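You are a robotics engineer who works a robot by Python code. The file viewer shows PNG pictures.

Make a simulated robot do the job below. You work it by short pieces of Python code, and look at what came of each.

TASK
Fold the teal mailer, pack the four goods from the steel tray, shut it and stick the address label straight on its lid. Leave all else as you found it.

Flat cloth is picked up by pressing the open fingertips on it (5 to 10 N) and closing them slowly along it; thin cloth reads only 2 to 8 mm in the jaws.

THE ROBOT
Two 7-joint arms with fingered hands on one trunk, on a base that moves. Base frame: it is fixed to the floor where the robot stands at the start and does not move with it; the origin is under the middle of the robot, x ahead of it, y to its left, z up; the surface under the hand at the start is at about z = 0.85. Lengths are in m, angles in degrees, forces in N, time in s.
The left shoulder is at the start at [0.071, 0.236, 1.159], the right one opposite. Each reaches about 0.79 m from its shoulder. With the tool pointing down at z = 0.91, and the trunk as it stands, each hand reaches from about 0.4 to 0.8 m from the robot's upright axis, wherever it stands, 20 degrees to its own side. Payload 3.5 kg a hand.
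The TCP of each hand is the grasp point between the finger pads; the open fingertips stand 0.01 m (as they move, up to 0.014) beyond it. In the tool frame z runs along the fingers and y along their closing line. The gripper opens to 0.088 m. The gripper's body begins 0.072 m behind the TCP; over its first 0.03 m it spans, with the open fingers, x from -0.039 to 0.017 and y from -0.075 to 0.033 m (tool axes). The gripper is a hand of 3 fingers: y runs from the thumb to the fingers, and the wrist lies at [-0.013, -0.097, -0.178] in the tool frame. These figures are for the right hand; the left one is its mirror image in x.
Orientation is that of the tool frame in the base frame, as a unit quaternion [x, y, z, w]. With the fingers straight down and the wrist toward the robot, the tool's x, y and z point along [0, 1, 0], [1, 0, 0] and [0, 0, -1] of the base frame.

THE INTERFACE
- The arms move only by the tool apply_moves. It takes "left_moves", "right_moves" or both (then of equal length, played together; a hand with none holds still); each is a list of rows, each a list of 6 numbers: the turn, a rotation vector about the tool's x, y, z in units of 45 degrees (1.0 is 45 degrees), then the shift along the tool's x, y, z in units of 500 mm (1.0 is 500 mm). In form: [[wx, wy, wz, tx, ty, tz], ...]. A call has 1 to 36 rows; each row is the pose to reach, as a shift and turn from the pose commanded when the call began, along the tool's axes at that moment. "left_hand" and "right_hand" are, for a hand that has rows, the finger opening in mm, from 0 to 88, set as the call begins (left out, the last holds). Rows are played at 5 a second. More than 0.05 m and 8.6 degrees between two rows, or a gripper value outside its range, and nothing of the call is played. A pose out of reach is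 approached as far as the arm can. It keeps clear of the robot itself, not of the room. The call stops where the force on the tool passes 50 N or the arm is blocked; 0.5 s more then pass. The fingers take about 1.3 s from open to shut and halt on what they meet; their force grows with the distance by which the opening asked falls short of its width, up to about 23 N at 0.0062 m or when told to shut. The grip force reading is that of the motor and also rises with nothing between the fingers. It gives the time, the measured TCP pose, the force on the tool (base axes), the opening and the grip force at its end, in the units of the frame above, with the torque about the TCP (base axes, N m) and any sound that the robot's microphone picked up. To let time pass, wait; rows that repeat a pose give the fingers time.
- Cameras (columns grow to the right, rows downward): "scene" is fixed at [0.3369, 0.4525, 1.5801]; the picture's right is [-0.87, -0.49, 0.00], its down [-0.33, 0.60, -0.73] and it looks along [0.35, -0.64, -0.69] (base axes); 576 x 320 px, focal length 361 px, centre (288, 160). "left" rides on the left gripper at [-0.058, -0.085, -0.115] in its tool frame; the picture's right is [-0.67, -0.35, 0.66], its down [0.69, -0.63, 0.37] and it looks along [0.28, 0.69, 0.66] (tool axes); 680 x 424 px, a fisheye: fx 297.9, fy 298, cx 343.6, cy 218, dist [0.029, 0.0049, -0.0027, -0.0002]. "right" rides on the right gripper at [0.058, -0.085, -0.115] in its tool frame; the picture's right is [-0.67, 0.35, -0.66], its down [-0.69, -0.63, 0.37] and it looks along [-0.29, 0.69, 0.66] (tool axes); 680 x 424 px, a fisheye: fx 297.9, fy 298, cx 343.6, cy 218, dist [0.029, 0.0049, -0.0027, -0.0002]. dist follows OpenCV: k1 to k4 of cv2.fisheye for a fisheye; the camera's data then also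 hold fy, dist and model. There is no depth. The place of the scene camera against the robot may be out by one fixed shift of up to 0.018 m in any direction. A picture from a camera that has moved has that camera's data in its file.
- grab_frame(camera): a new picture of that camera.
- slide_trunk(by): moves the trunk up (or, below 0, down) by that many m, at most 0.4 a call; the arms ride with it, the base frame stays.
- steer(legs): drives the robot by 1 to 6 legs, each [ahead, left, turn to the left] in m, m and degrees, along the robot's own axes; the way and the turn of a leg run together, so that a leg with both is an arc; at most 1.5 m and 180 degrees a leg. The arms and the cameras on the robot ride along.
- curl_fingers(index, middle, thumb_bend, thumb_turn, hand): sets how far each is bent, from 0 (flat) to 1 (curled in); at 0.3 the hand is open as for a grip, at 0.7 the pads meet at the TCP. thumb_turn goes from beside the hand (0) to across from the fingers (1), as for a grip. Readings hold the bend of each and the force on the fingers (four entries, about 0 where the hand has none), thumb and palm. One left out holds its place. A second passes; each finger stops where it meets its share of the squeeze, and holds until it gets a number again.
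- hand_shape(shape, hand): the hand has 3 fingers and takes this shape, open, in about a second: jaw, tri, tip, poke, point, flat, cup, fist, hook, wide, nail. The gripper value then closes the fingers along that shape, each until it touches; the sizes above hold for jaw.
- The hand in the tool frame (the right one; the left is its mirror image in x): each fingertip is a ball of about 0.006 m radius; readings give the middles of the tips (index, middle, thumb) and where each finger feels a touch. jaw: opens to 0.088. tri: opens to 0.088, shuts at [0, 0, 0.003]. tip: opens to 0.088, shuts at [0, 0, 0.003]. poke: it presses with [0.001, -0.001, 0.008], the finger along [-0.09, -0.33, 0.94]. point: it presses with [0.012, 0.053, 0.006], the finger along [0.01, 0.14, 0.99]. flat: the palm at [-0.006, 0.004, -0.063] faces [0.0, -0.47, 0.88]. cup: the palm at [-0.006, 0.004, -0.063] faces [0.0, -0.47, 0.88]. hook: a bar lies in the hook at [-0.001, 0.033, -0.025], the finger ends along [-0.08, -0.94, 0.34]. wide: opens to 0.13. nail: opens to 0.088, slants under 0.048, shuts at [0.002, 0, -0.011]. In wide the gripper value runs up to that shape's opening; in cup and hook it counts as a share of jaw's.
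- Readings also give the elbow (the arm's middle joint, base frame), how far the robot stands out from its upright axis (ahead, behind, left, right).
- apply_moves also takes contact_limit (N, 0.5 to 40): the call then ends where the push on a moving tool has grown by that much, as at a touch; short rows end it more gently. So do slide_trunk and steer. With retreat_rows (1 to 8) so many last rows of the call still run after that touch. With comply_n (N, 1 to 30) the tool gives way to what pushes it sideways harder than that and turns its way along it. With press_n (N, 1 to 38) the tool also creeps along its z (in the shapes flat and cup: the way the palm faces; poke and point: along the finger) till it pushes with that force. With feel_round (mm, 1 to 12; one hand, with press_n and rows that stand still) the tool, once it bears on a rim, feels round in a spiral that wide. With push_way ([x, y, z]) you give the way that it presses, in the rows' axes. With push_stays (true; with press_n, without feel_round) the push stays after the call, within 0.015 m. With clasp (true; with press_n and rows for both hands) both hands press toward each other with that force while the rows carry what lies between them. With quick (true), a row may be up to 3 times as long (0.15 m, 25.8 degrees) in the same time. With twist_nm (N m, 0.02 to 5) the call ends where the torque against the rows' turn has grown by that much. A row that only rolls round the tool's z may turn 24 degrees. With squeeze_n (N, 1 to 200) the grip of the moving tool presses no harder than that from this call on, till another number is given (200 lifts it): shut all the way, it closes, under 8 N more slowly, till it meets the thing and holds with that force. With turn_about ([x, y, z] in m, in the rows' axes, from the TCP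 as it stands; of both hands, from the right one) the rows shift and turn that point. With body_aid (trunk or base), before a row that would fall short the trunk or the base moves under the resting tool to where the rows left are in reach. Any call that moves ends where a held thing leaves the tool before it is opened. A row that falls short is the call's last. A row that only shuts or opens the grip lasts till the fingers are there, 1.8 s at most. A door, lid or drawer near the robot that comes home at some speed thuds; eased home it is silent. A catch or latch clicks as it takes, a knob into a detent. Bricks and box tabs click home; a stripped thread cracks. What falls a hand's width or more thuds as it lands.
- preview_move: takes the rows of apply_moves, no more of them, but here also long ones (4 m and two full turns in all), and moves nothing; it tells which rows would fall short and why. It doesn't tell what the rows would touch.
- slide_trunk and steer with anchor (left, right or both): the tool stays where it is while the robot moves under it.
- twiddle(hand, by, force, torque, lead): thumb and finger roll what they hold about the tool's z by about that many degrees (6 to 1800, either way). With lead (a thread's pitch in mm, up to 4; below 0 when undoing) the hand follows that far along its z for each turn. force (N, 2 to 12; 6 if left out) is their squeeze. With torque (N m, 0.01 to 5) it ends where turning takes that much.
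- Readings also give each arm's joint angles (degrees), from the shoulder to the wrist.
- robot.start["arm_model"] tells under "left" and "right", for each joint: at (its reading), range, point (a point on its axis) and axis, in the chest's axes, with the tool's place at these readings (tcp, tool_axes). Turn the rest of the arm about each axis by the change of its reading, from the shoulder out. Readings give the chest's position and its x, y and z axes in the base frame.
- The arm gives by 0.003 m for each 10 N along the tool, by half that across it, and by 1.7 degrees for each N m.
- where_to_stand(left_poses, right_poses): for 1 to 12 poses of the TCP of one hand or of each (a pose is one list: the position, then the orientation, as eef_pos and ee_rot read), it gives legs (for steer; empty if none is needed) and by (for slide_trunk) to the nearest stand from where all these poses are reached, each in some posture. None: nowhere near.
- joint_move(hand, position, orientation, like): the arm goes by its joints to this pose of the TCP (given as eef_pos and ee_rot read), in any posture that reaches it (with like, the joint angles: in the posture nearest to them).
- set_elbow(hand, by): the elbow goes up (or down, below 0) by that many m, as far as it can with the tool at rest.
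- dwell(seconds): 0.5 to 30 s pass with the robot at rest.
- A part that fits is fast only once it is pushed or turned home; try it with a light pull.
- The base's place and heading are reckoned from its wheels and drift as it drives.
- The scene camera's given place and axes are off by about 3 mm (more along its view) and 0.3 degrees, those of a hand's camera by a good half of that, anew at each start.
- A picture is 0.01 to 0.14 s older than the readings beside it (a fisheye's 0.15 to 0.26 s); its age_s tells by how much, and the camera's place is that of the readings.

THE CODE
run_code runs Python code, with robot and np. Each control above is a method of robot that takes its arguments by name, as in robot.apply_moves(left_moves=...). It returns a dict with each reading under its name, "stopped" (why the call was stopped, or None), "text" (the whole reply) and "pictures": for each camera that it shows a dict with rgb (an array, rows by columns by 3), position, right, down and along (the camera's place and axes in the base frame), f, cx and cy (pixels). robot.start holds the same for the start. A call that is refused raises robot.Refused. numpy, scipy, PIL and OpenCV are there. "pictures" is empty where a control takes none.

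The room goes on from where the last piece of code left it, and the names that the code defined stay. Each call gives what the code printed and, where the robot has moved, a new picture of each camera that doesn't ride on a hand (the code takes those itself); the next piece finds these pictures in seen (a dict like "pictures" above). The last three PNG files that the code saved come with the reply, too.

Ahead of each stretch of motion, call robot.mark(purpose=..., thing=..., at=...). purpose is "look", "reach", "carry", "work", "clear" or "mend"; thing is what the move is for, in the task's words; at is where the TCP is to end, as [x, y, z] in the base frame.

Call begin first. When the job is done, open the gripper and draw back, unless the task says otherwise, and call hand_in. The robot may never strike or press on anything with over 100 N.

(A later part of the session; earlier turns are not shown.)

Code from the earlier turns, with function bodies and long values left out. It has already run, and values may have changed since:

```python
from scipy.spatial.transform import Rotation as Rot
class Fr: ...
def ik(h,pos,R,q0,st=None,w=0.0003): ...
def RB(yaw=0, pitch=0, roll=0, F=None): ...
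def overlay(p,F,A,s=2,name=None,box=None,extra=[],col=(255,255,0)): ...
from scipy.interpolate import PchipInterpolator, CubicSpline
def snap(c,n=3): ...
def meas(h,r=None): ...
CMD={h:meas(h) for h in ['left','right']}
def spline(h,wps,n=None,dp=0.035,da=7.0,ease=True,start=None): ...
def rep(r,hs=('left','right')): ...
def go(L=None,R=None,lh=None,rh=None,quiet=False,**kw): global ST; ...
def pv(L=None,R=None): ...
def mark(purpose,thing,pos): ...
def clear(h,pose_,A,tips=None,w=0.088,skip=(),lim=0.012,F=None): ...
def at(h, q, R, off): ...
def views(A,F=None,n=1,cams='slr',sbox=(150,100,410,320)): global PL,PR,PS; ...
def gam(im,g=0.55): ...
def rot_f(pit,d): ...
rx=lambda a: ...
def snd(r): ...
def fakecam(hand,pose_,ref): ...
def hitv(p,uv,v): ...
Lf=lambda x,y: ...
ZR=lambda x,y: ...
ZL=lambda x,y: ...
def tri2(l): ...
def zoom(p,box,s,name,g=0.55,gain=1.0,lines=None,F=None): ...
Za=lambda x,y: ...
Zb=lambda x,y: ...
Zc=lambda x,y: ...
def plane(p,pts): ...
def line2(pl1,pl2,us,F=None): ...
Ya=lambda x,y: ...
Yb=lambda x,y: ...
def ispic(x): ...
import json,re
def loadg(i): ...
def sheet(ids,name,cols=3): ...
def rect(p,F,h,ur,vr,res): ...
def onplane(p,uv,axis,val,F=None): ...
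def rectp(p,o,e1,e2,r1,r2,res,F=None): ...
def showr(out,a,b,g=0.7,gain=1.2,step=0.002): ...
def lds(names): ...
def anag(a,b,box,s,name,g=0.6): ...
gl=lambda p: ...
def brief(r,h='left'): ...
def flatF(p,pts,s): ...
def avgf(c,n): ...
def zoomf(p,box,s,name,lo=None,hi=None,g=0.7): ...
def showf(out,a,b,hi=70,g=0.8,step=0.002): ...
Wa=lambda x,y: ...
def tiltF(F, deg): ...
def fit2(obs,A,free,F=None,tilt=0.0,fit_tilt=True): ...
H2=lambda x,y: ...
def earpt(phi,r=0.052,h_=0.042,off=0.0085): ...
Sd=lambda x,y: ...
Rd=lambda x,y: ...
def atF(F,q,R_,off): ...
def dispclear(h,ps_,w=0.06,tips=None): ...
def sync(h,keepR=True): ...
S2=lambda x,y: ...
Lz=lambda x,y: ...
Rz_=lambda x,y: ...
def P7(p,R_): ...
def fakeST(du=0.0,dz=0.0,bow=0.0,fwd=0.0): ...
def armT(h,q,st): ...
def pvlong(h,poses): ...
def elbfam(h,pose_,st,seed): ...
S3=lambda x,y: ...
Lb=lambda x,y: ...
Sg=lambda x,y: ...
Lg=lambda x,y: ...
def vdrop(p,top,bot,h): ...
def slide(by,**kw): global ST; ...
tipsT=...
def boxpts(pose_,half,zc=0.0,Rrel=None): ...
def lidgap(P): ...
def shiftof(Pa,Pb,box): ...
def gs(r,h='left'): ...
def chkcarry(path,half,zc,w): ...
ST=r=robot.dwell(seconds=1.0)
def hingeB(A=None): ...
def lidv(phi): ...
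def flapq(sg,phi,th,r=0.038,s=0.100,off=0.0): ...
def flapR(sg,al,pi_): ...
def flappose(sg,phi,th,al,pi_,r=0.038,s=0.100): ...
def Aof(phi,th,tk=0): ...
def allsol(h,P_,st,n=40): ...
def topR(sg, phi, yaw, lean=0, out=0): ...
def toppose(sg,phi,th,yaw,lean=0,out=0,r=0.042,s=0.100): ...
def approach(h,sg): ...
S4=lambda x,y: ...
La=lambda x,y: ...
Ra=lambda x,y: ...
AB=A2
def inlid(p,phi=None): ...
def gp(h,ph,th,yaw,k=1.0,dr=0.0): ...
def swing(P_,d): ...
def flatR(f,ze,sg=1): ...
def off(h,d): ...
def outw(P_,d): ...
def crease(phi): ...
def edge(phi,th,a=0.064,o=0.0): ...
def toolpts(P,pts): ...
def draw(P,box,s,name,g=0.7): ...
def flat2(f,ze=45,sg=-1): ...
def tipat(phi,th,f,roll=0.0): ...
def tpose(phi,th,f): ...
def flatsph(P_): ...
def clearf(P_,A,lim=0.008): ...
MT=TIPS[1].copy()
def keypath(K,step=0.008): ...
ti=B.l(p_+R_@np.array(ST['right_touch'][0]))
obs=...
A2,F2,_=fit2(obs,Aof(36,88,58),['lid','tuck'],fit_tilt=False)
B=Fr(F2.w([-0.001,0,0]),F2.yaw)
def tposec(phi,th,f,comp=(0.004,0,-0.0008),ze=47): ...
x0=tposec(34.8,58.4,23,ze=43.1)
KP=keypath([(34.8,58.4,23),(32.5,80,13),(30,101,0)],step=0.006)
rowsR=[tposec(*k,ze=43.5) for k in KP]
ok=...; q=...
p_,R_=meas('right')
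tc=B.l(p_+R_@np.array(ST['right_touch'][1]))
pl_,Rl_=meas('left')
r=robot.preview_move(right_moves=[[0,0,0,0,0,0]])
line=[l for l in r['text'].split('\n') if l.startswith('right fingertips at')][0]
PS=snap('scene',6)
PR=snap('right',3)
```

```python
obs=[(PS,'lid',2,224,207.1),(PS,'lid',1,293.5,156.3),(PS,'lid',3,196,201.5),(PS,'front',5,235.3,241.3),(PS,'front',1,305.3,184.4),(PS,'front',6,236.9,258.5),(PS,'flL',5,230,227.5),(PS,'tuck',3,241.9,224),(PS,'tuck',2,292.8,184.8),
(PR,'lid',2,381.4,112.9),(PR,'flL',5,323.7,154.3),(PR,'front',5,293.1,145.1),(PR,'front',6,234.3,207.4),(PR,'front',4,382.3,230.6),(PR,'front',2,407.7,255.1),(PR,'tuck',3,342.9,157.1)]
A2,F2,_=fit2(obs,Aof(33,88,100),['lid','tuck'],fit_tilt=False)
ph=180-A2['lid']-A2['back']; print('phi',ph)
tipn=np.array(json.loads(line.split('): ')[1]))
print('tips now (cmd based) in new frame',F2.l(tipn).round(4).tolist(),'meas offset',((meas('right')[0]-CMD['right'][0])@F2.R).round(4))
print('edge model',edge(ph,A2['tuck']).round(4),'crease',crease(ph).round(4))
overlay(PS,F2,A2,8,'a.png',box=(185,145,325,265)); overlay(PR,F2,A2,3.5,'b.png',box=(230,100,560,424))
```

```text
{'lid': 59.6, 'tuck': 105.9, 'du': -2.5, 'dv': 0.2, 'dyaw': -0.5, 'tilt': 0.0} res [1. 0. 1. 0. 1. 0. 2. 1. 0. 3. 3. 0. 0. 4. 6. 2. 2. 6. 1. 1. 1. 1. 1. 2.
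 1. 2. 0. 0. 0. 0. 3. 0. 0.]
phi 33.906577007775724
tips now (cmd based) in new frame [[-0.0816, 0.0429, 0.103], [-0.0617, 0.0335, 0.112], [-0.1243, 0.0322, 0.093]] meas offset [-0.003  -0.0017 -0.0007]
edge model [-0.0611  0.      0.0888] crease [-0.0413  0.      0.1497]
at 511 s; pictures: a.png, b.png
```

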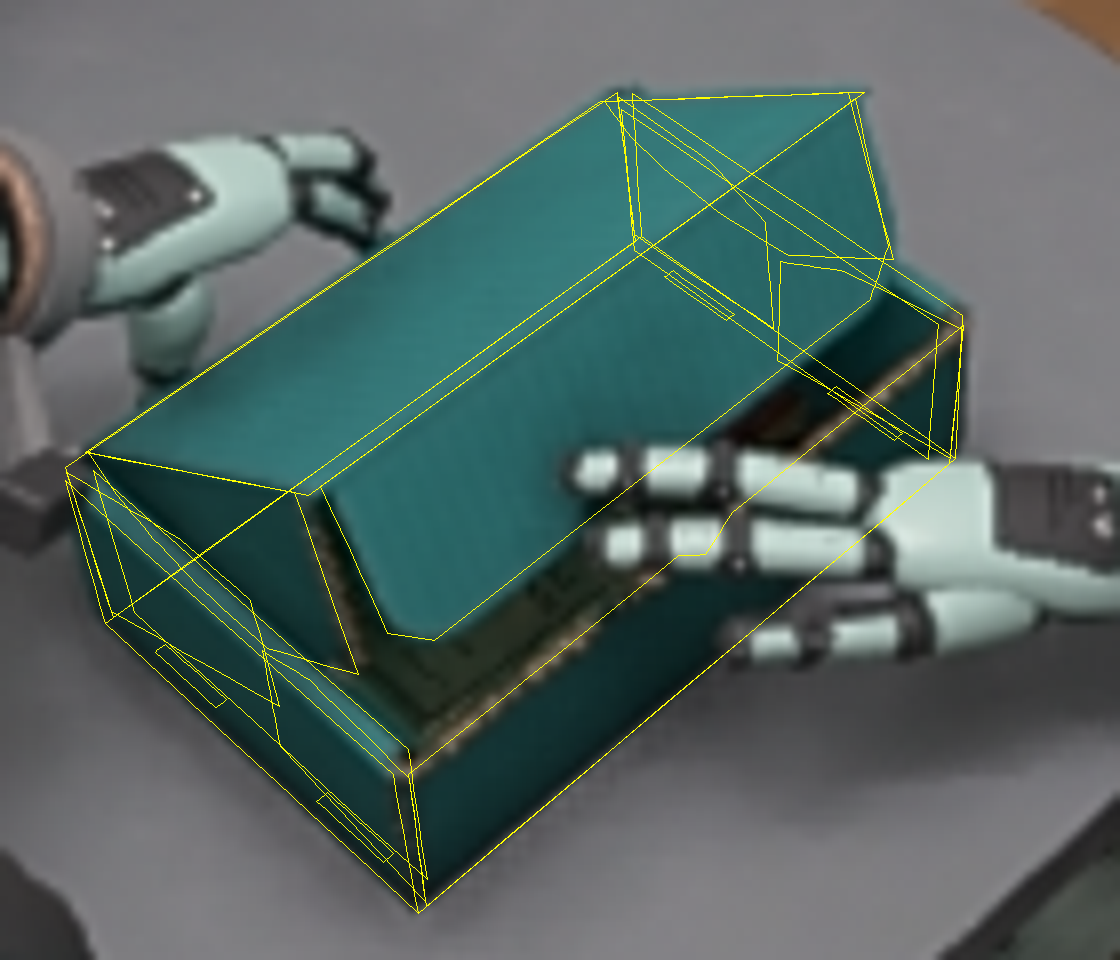

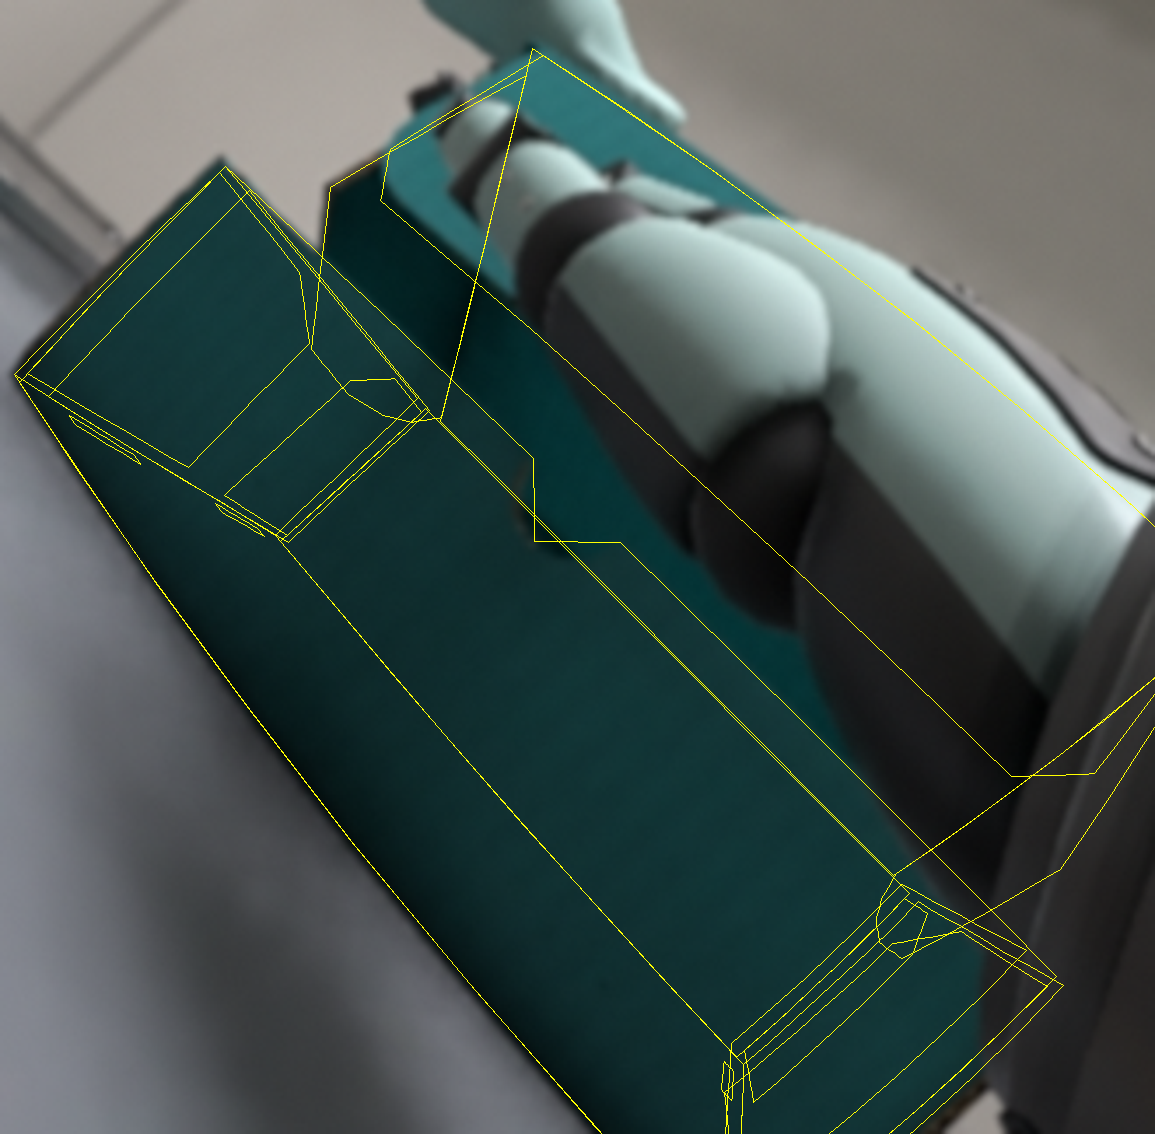

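```python
B=F2; AB.update(A2); H=hingeB()
def tipk(phi,th): return edge(phi,th,0.043,0.008)
K=np.array([(33.9,106),(26,104),(21.5,99.5),(19.7,96)]); s=np.r_[0,np.cumsum(np.linalg.norm(np.diff([tipk(*k) for k in K],axis=0),axis=1))]
fk_=PchipInterpolator(s,K,axis=0); p0,R0c=CMD['right']; n=7; rowsR=[]
for i in range(1,n+1):
    k=fk_(s[-1]*i/n); d=tipk(*k)-tipk(*K[0])+np.array([-0.001*max(0,(i-5)/2),0,0]); rowsR.append((p0+B.R@d,R0c))
    print(k.round(1),tipk(*k).round(4),edge(*k).round(4),clearf(rowsR[-1],Aof(k[0],88,k[1])))
r=pv(R=rowsR)
if 'every row' in r['text']:
    mark('work','teal mailer lid: lower it with the tuck inside the front wall',rowsR[-1][0])
    r=go(R=rowsR,quiet=True,contact_limit=6); rep(r); gs(r,'right'); gs(r,'left'); snd(r)
    views(Aof(19.7,88,96),n=3)
```

```text
[ 31.9 105.8] [-0.0636  0.      0.1063] [-0.0617  0.      0.0839] ({'tuck/f1': -3}, ('wrist', 37))
[ 29.9 105.4] [-0.0651  0.      0.1014] [-0.0626  0.      0.0791] ({'tuck/f1': -3}, ('wrist', 33))
[ 27.8 104.7] [-0.0666  0.      0.0965] [-0.0636  0.      0.0742] ({'tuck/f1': -3}, ('wrist', 29))
[ 25.8 103.9] [-0.0681  0.      0.0916] [-0.0646  0.      0.0694] ({'tuck/f1': -3}, ('flange', 25))
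[ 23.7 102.3] [-0.07    0.      0.0868] [-0.0663  0.      0.0646] ({'front/f0': 7, 'front/f1': 5, 'tuck/f1': -3}, ('flange', 20))
[21.7 99.8] [-0.0723  0.      0.0822] [-0.0688  0.      0.06  ] ({'front/f0': 7, 'front/f1': 0, 'tuck/f1': -2}, ('flange', 15))
[19.7 96. ] [-0.0753  0.      0.078 ] [-0.0725  0.      0.0557] ({'front/f1': -3, 'tuck/f1': -2}, ('flange', 11))
preview: every row is in reach
right fingertips at the last pose, as now bent (base frame): [[0.615, 0.068, 0.922], [0.631, 0.055, 0.931], [0.571, 0.069, 0.911]]
L tcp [0.09   0.0266 0.0444] err [ 1.5 -1.   1.4] F [3.3 0.  1.1] w 0.0791 g 0.1 ff [1.5, 0.0, 0.0, 0.1, 1.5, 0.0] 
   tips [[0.0862, -0.017, 0.0526], [0.0999, -0.0177, 0.0543], [0.0911, 0.0694, 0.0301]] q [65, 23, -54, 44, 130, -65, -62] elb [-0.17  0.29  0.25]
R tcp [-0.1197  0.0048 -0.0004] err [-0.2  0.4  0. ] F [-0.4  0.3  2.5] w 0.0002 g 0.0 ff [0.1, 3.5, 0.0, 0.1, 0.0, 0.1] 
   tips [[-0.0958, 0.0436, 0.0708], [-0.0759, 0.0354, 0.0737], [-0.1391, 0.0335, 0.06]] q [1, 24, -39, 108, 41, -11, -20] elb [-0.47 -0.32  0.09]
t 513.2 | left_touch: [[-0.011, 0.0409, -0.0151], -, [-0.0077, -0.036, -0.035]] | right_touch: [-, [-0.0122, 0.0902, -0.0151], -] | right joints allow a turn about the tool's z of: [30.0, -170.0]
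513.2 None 0.0002 0.0 [0.1, 3.5, 0.0, 0.1, 0.0, 0.1] [-0.3, 0.4, 2.5] touch [None, [-0.0122, 0.0902, -0.0151], None] tips [[0.0104, 0.0815, -0.02], [-0.0094, 0.0894, -0.0161], [0.0336, 0.0469, -0.039]]
513.2 None 0.0791 0.1 [1.5, 0.0, 0.0, 0.1, 1.5, 0.0] [3.2, -0.8, 1.1] touch [[-0.011, 0.0409, -0.0151], None, [-0.0077, -0.036, -0.035]] tips [[-0.0045, 0.0442, 0.003], [0.0093, 0.0454, 0.0028], [0.0013, -0.0451, 0.0028]]
at 513 s; pictures: scene, a.png, b.png, c.png
```

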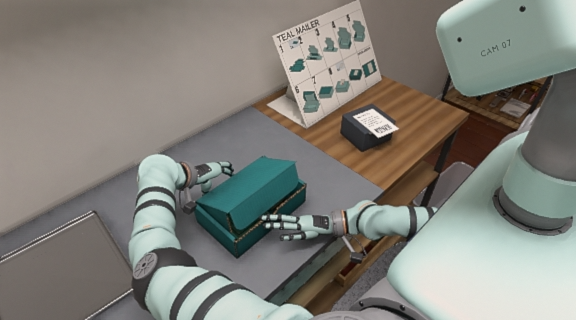

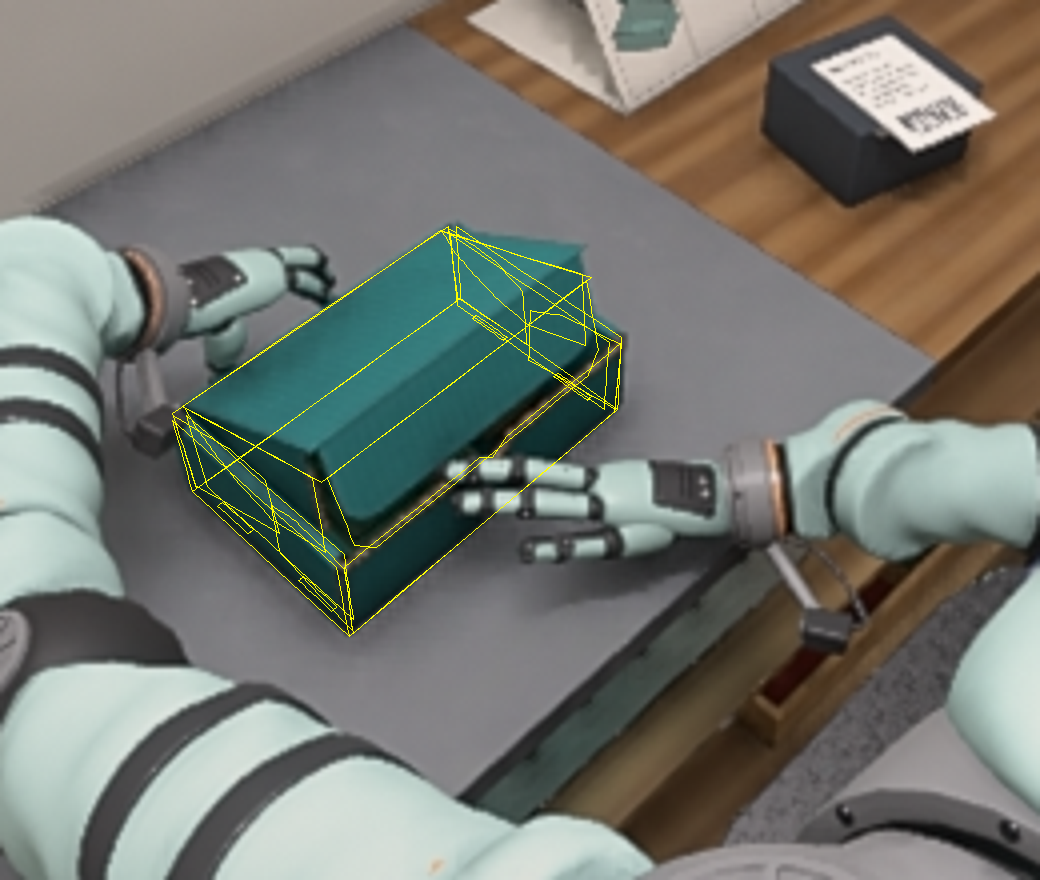

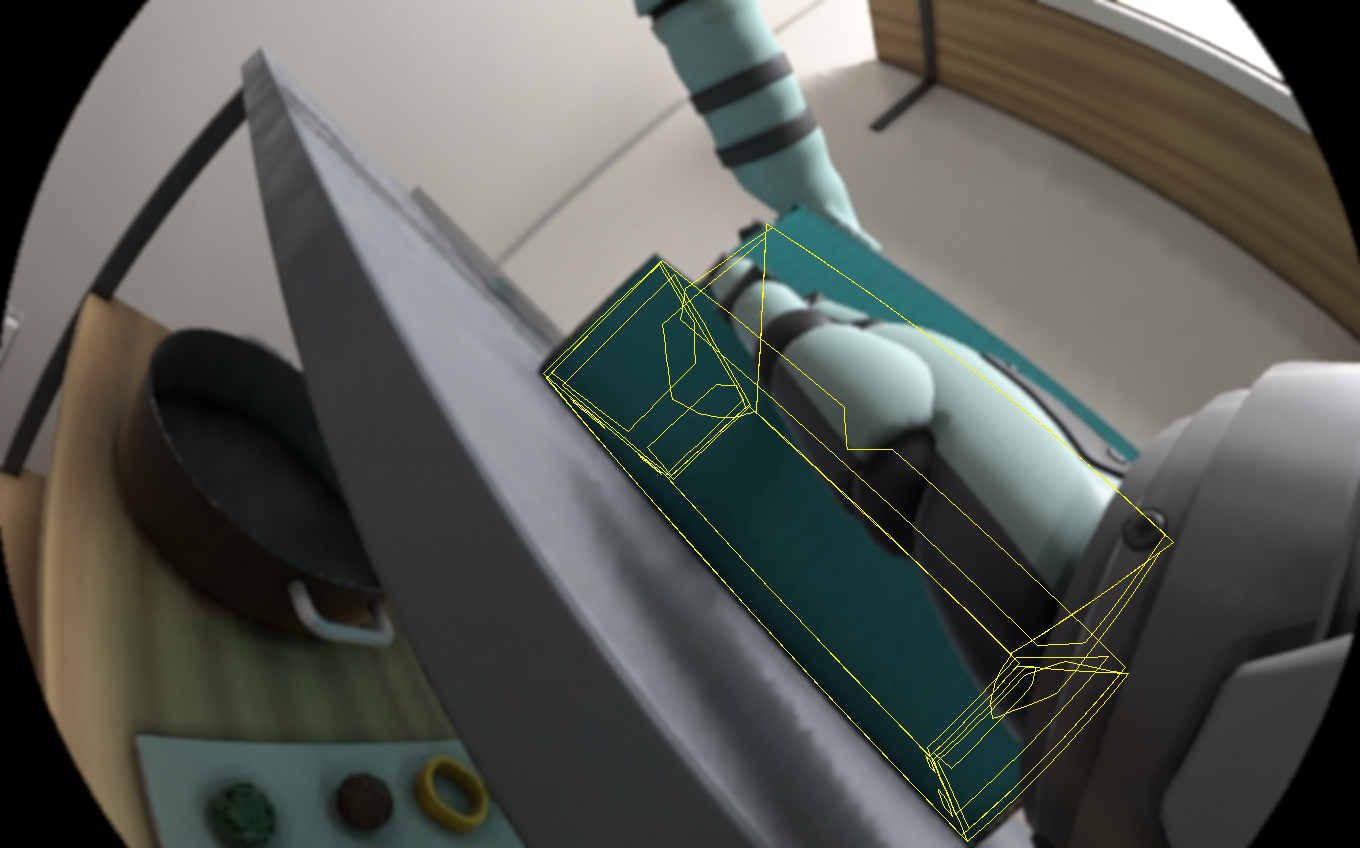

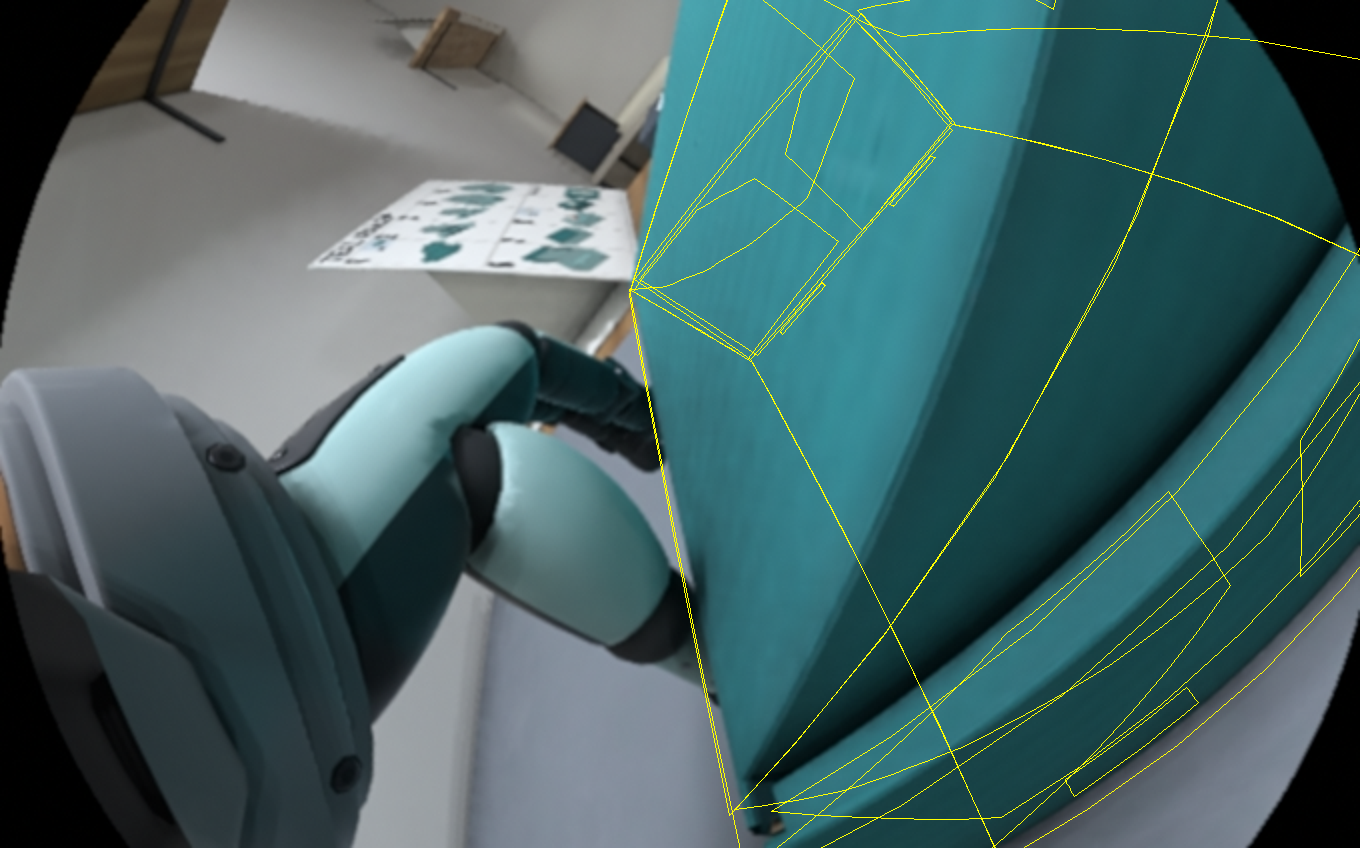

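```python
p_,R_=meas('right'); tc=B.l(p_+R_@np.array(ST['right_touch'][1])); print('touch mid',tc.round(4),'tips',tipsT('right',B).tolist(),ST['right_bend'],'tq',(np.array(ST['right_ft_torque'])@B.R).round(3),'F',(np.array(ST['right_force'])@B.R).round(2))
r=robot.preview_move(right_moves=[[0,0,0,0,0,0]]); line=[l for l in r['text'].split('\n') if l.startswith('right fingertips at')][0]; print(((np.array(json.loads(line.split('): ')[1]))-CMD['right'][0])@CMD['right'][1]).round(4).tolist())
PS=snap('scene',8); PR=snap('right',3)
zoom(PS,(185,145,325,265),8,'a.png',g=0.55); zoom(PR,(260,90,500,300),5,'b.png',g=0.45); zoom(PS,(240,195,290,235),22,'c.png',g=0.5)
```

```text
touch mid [-0.0731  0.0343  0.0736] tips [[-0.0958, 0.0436, 0.0708], [-0.0759, 0.0354, 0.0737], [-0.1391, 0.0335, 0.06]] [0.0, 0.01, 0.7, 0.0] tq [ 0.049 -0.194  0.05 ] F [-0.39  0.31  2.5 ]
[[0.0105, 0.0807, -0.02], [-0.0088, 0.0881, -0.017], [0.0333, 0.046, -0.0382]]
at 513 s; pictures: scene, a.png, b.png, c.png
```

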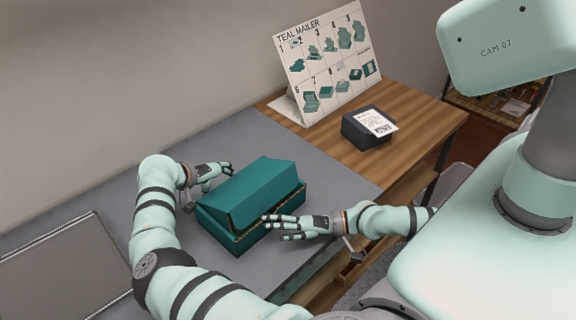

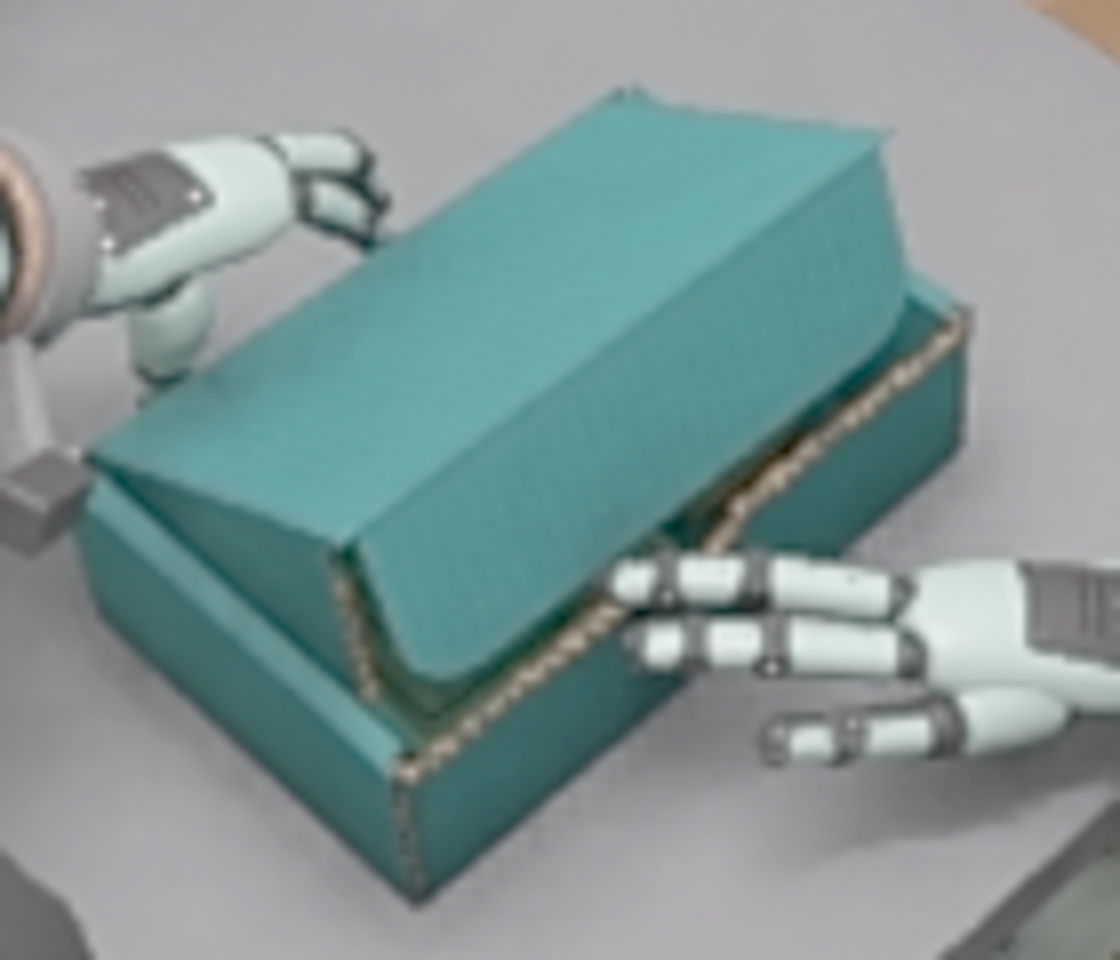

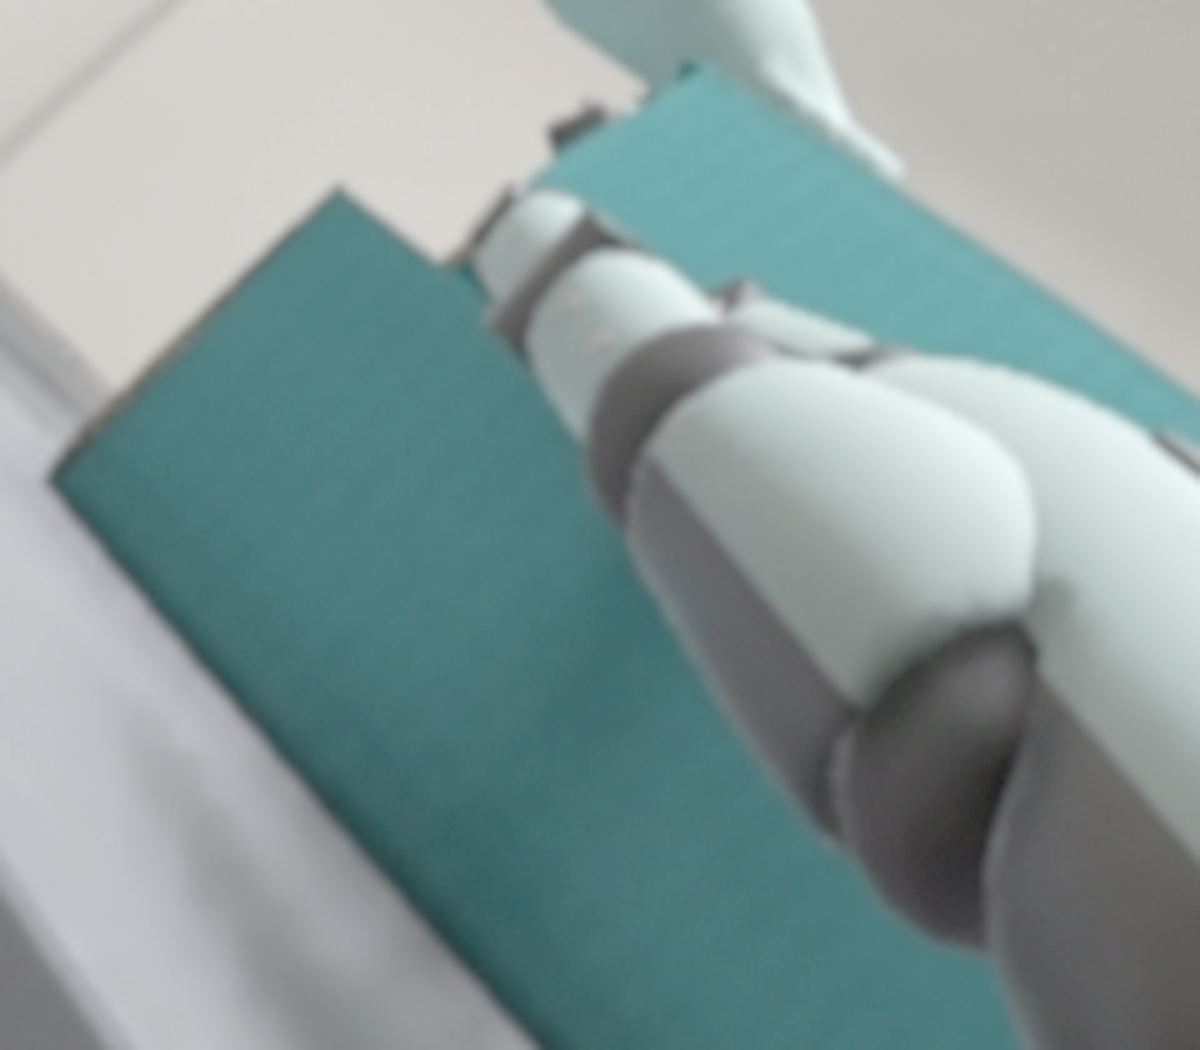

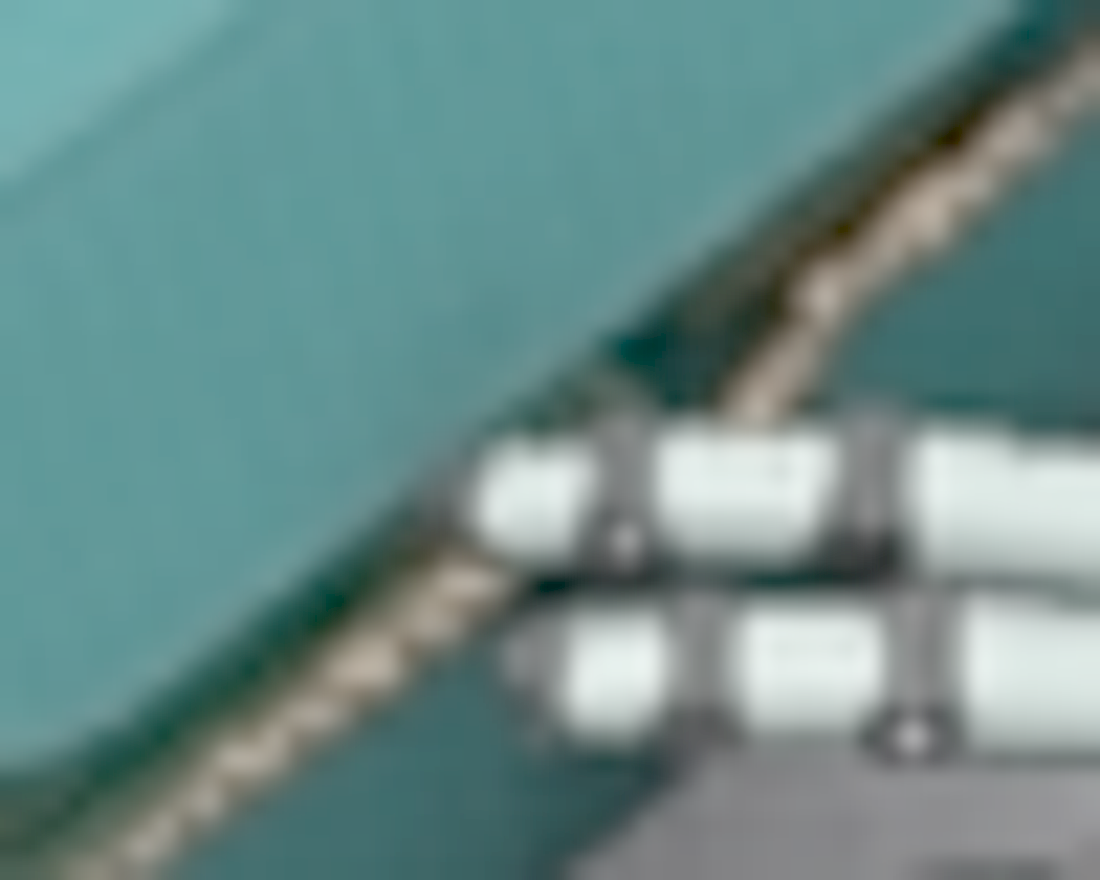

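```python
obs=[(PS,'lid',2,227.3,213.5),(PS,'lid',1,296,161.5),(PS,'lid',3,196,201.9),(PS,'front',5,235.6,241.5),(PS,'front',1,305.6,184.8),(PS,'front',6,237.2,258.5),(PS,'tuck',3,243.1,229.6),(PS,'tuck',2,295,188.5),
(PR,'lid',2,398,102.4),(PR,'front',5,327.6,127.2),(PR,'front',6,269.6,185.6)]
A2,F2,_=fit2(obs,Aof(28,88,100),['lid','tuck'],fit_tilt=False)
ph=180-A2['lid']-A2['back']; print('phi',ph,'edge',edge(ph,A2['tuck']).round(4),'tips',tipsT('right',F2).tolist())
AB.update(A2); B=F2; H=hingeB()
RLp=RB(-89,0,8)
def lidpress(phi,gap=0.0,s=0.115,v=0.012):
    sv,nv=lidv(phi); c=H+s*sv+(0.0015+0.006+gap)*nv+[0,v,0]
    return at(None,c,RLp,[-0.0025,0,0.003])
wL=[(B.w([0.098,0.027,0.075]),RB(-89,10,7)),(B.w([0.075,0.022,0.122]),RB(-89,4,8)),(B.w([0.015,0.015,0.146]),RLp),lidpress(ph,0.007)]
pL=spline('left',wL,dp=0.028); pL=[CMD['left']]+pL
p0,R0c=CMD['right']; pR=[(p0+np.array([0,0,-0.0015*min(i+1,2)]),R0c) for i in range(len(pL))]
q=np.array(ST['left_joint angles'],float); ok=True
for i,x in enumerate(pL):
    q,e,a_=ik('left',*x,q,ST); cl=clear('left',x,AB,w=0.08,lim=0.010); print(i,B.l(x[0]).round(3),cl,round(e,1),q.round())
    if i>1 and cl and min(cl.values())<1: ok=False
print(clearf(pR[-1],AB))
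r=pv(L=pL,R=pR)
```

```text
{'lid': 65.4, 'tuck': 101.8, 'du': -1.4, 'dv': 0.9, 'dyaw': 0.1, 'tilt': 0.0} res [1. 0. 1. 2. 1. 1. 2. 2. 0. 3. 3. 1. 3. 2. 2. 2. 0. 1. 2. 2. 2. 2. 0.]
phi 28.130143462305583 edge [-0.0668  0.      0.0759] tips [[-0.0943, 0.0429, 0.0708], [-0.0745, 0.0346, 0.0737], [-0.1376, 0.0329, 0.06]]
0 [0.09  0.027 0.043] {'back/f0b': -3, 'back/f0tip': -1, 'back/tha': 2, 'back/thb': -1, 'back/thtip': 5, 'lid/f0b': -3, 'lid/f0tip': -1, 'lid/tha': 2, 'lid/thb': -1} 0.0 [ 65.  22. -54.  42. 131. -65. -63.]
1 [0.096 0.027 0.058] {'back/f0tip': 6, 'back/thb': 6, 'back/thtip': 10, 'lid/f0tip': 6, 'lid/thb': 6} 0.0 [ 67.  23. -56.  45. 129. -64. -59.]
2 [0.098 0.027 0.076] {} 0.0 [ 69.  25. -59.  49. 126. -63. -54.]
3 [0.092 0.026 0.097] {} 0.0 [ 71.  28. -61.  56. 123. -63. -47.]
4 [0.079 0.023 0.118] {} 0.0 [ 74.  32. -64.  63. 120. -62. -39.]
5 [0.063 0.02  0.131] {} 0.0 [ 75.  34. -66.  70. 118. -61. -32.]
6 [0.041 0.018 0.141] {} 0.0 [ 77.  37. -68.  78. 115. -60. -25.]
7 [0.019 0.015 0.146] {} 0.0 [ 78.  40. -70.  85. 111. -60. -18.]
8 [0.001 0.014 0.144] {} 0.0 [ 78.  41. -71.  90. 108. -58. -14.]
9 [-0.014  0.012  0.14 ] {'lid/f0tip': 7} 0.0 [ 77.  42. -72.  94. 105. -57. -11.]
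({'front/f1': -4, 'tuck/f1': 1}, ('flange', 8))
preview: every row is in reach
left fingertips at the last pose, as now bent (base frame): [[0.672, -0.023, 0.987], [0.684, -0.027, 0.99], [0.696, 0.063, 0.989]]
right fingertips at the last pose, as now bent (base frame): [[0.615, 0.068, 0.918], [0.631, 0.055, 0.922], [0.571, 0.069, 0.908]]
at 513 s; pictures: scene
```

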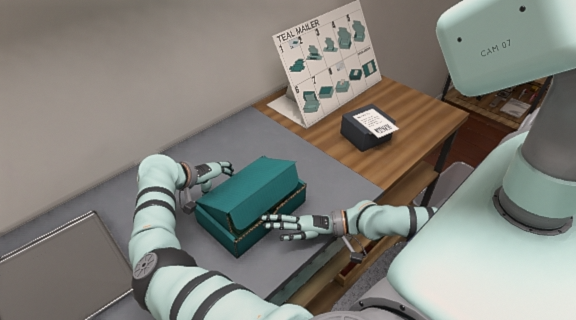

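```python
pL=spline('left',[(B.w([0.0955,0.027,0.050]),CMD['left'][1])]+wL,dp=0.028); pL=[CMD['left']]+pL
tipw=p0+R0c@MT
def rp(t):
    Q=Rot.from_rotvec(np.radians(2.5*t)*B.R[:,1]).as_matrix(); Rn=Q@R0c; return (tipw+np.array([0,0,-0.003*t])-Rn@MT,Rn)
pR=[rp(min(i+1,2)/2) for i in range(len(pL))]
print(clearf(pR[-1],AB),[B.l(x[0]).round(3).tolist() for x in pL[:4]])
r=pv(L=pL,R=pR)
if 'every row' in r['text']:
    mark('reach','teal mailer lid',pL[-1][0])
    r=go(L=pL,R=pR,quiet=True); rep(r); gs(r,'right'); snd(r)
    views(AB,n=3)
```

```text
({'front/f1': -4, 'tuck/f1': 1}, ('flange', 14)) [[0.09, 0.027, 0.043], [0.097, 0.027, 0.056], [0.098, 0.027, 0.075], [0.093, 0.026, 0.097]]
preview: every row is in reach
left fingertips at the last pose, as now bent (base frame): [[0.672, -0.023, 0.987], [0.684, -0.027, 0.99], [0.696, 0.063, 0.989]]
right fingertips at the last pose, as now bent (base frame): [[0.614, 0.068, 0.919], [0.631, 0.055, 0.922], [0.57, 0.069, 0.911]]
L tcp [0.099  0.0249 0.0624] err [0. 0. 0.] F [0.  1.  0.3] w 0.0806 g 0.1 ff [0.0, 0.0, 0.1, 0.0, 0.0, 0.1] 
   tips [[0.0951, -0.0206, 0.0686], [0.1092, -0.0206, 0.0698], [0.0983, 0.071, 0.0501]] q [67, 24, -56, 47, 127, -64, -58] elb [-0.16  0.29  0.27]
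R tcp [-0.1204  0.004  -0.0004] err [0. 0. 0.] F [0.5 0.1 2.5] w 0.0002 g 0.0 ff [0.0, 2.7, 0.0, 0.1, 0.0, 0.0] 
   tips [[-0.0935, 0.0424, 0.07], [-0.0736, 0.0344, 0.0712], [-0.1373, 0.0325, 0.0609]] q [0, 23, -38, 109, 42, -14, -19] elb [-0.48 -0.32  0.08]
t 514.5 | right_touch: [-, [-0.0092, 0.0852, -0.0142], -] | left joints allow a turn about the tool's z of: [10.0, -30.0] | right joints allow a turn about the tool's z of: [20.0, -170.0] | stopped in row 4 (left hand): the held thing left the tool; the commanded pose is now the measured one
514.5 stopped in row 4 (left hand): the held thing left the tool; the commanded pose is now the measured one 0.0002 0.0 [0.0, 2.7, 0.0, 0.1, 0.0, 0.0] [0.5, 0.0, 2.5] touch [None, [-0.0092, 0.0852, -0.0142], None] tips [[0.0104, 0.0815, -0.02], [-0.0093, 0.089, -0.0153], [0.0336, 0.0469, -0.039]]
EXTRA ['stopped in row 4 (left hand): the held thing left the tool; the commanded pose is now the measured one']
at 515 s; pictures: scene, a.png, b.png, c.png
```

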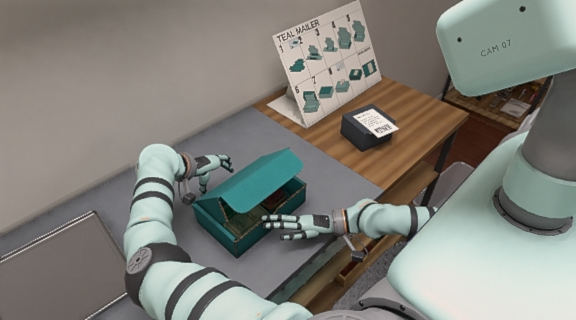

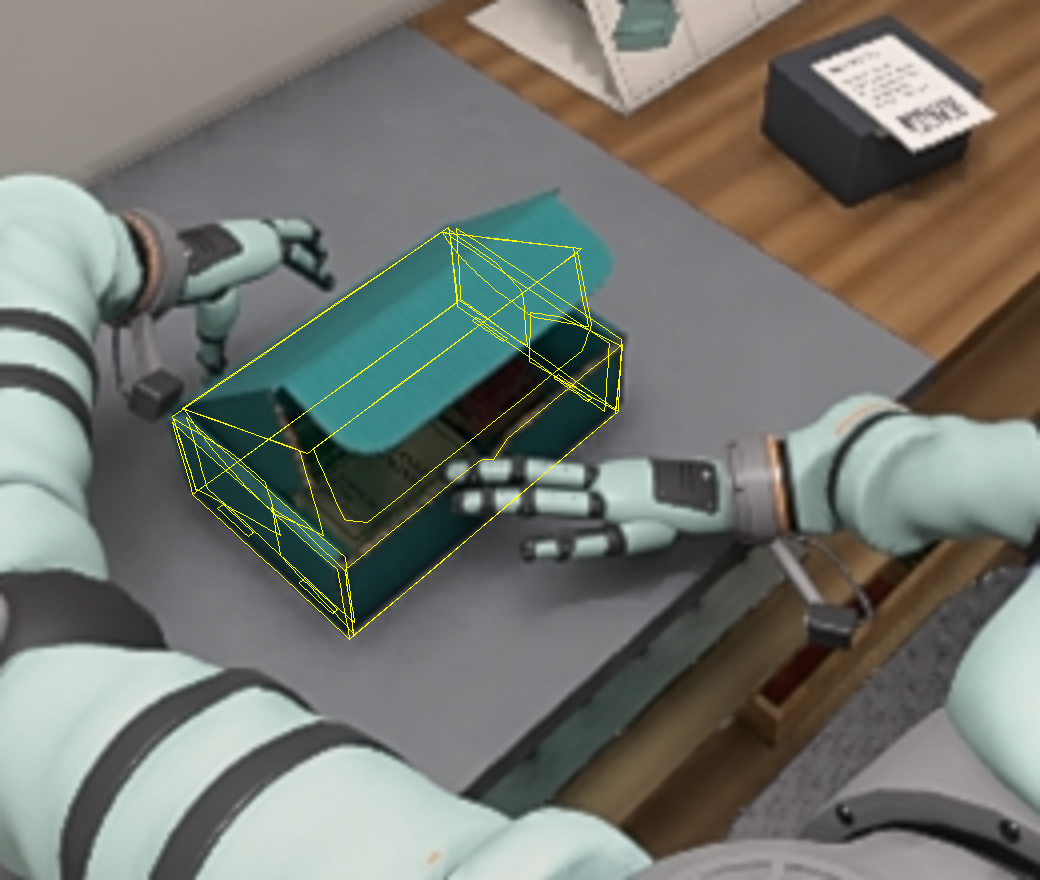

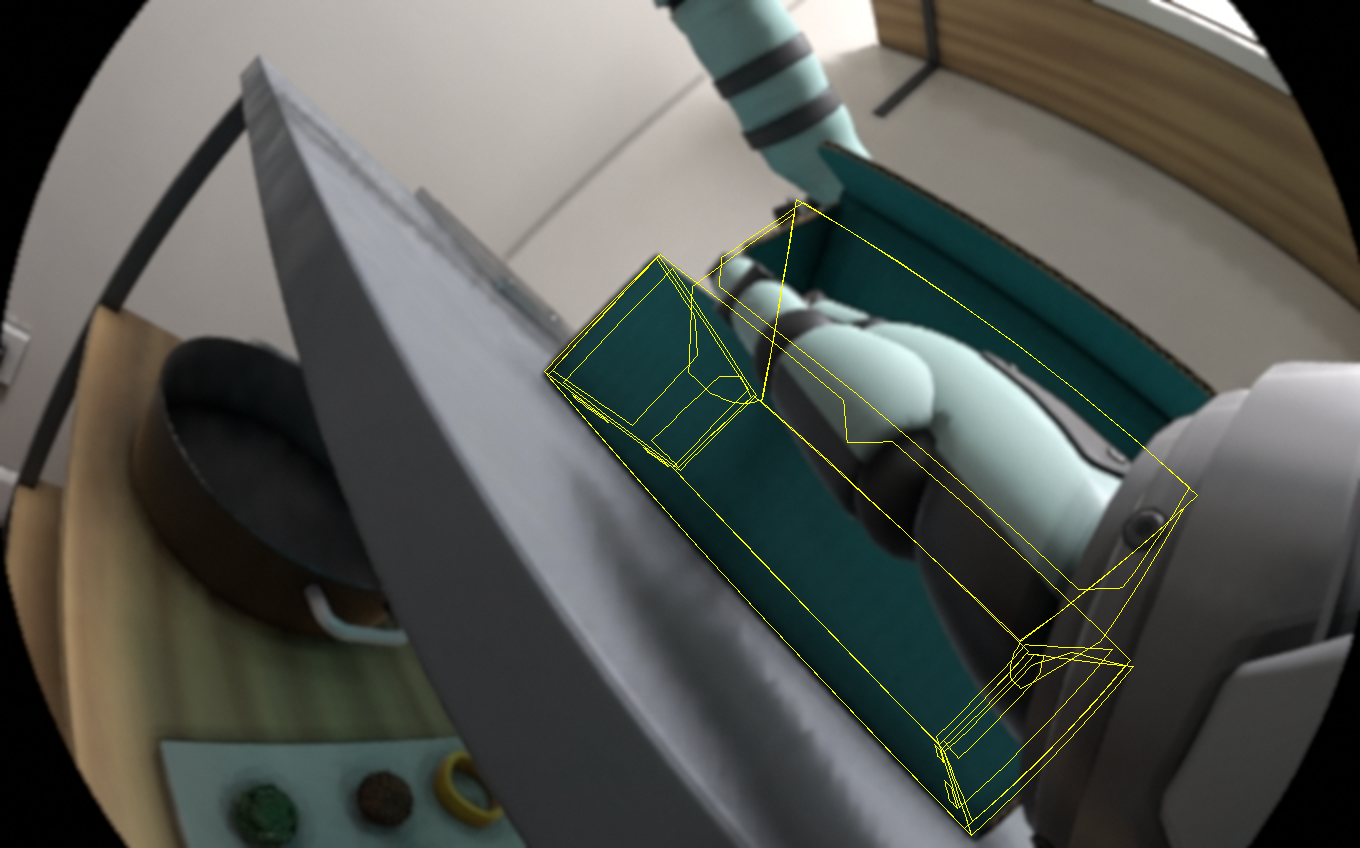

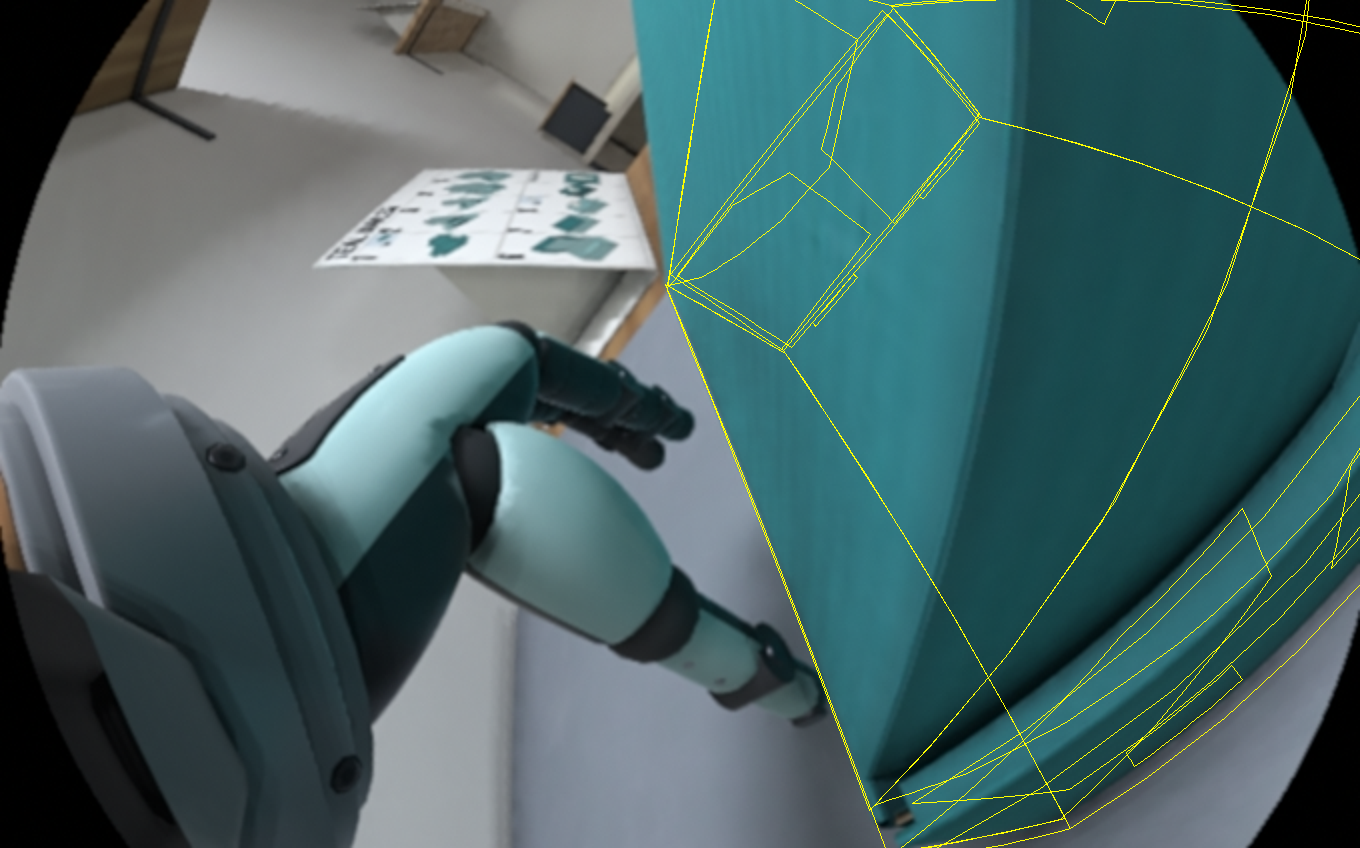

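```python
PS=snap('scene',8); PR=snap('right',3); PL=snap('left',2)
A=Aof(44,87,63)
zoom(PS,(185,138,325,265),8,'a.png',g=0.55); zoom(PR,(250,50,640,300),3.4,'b.png',g=0.45); overlay(PS,B,A,8,'c.png',box=(185,138,325,265))
```

```text
at 515 s; pictures: a.png, b.png, c.png
```

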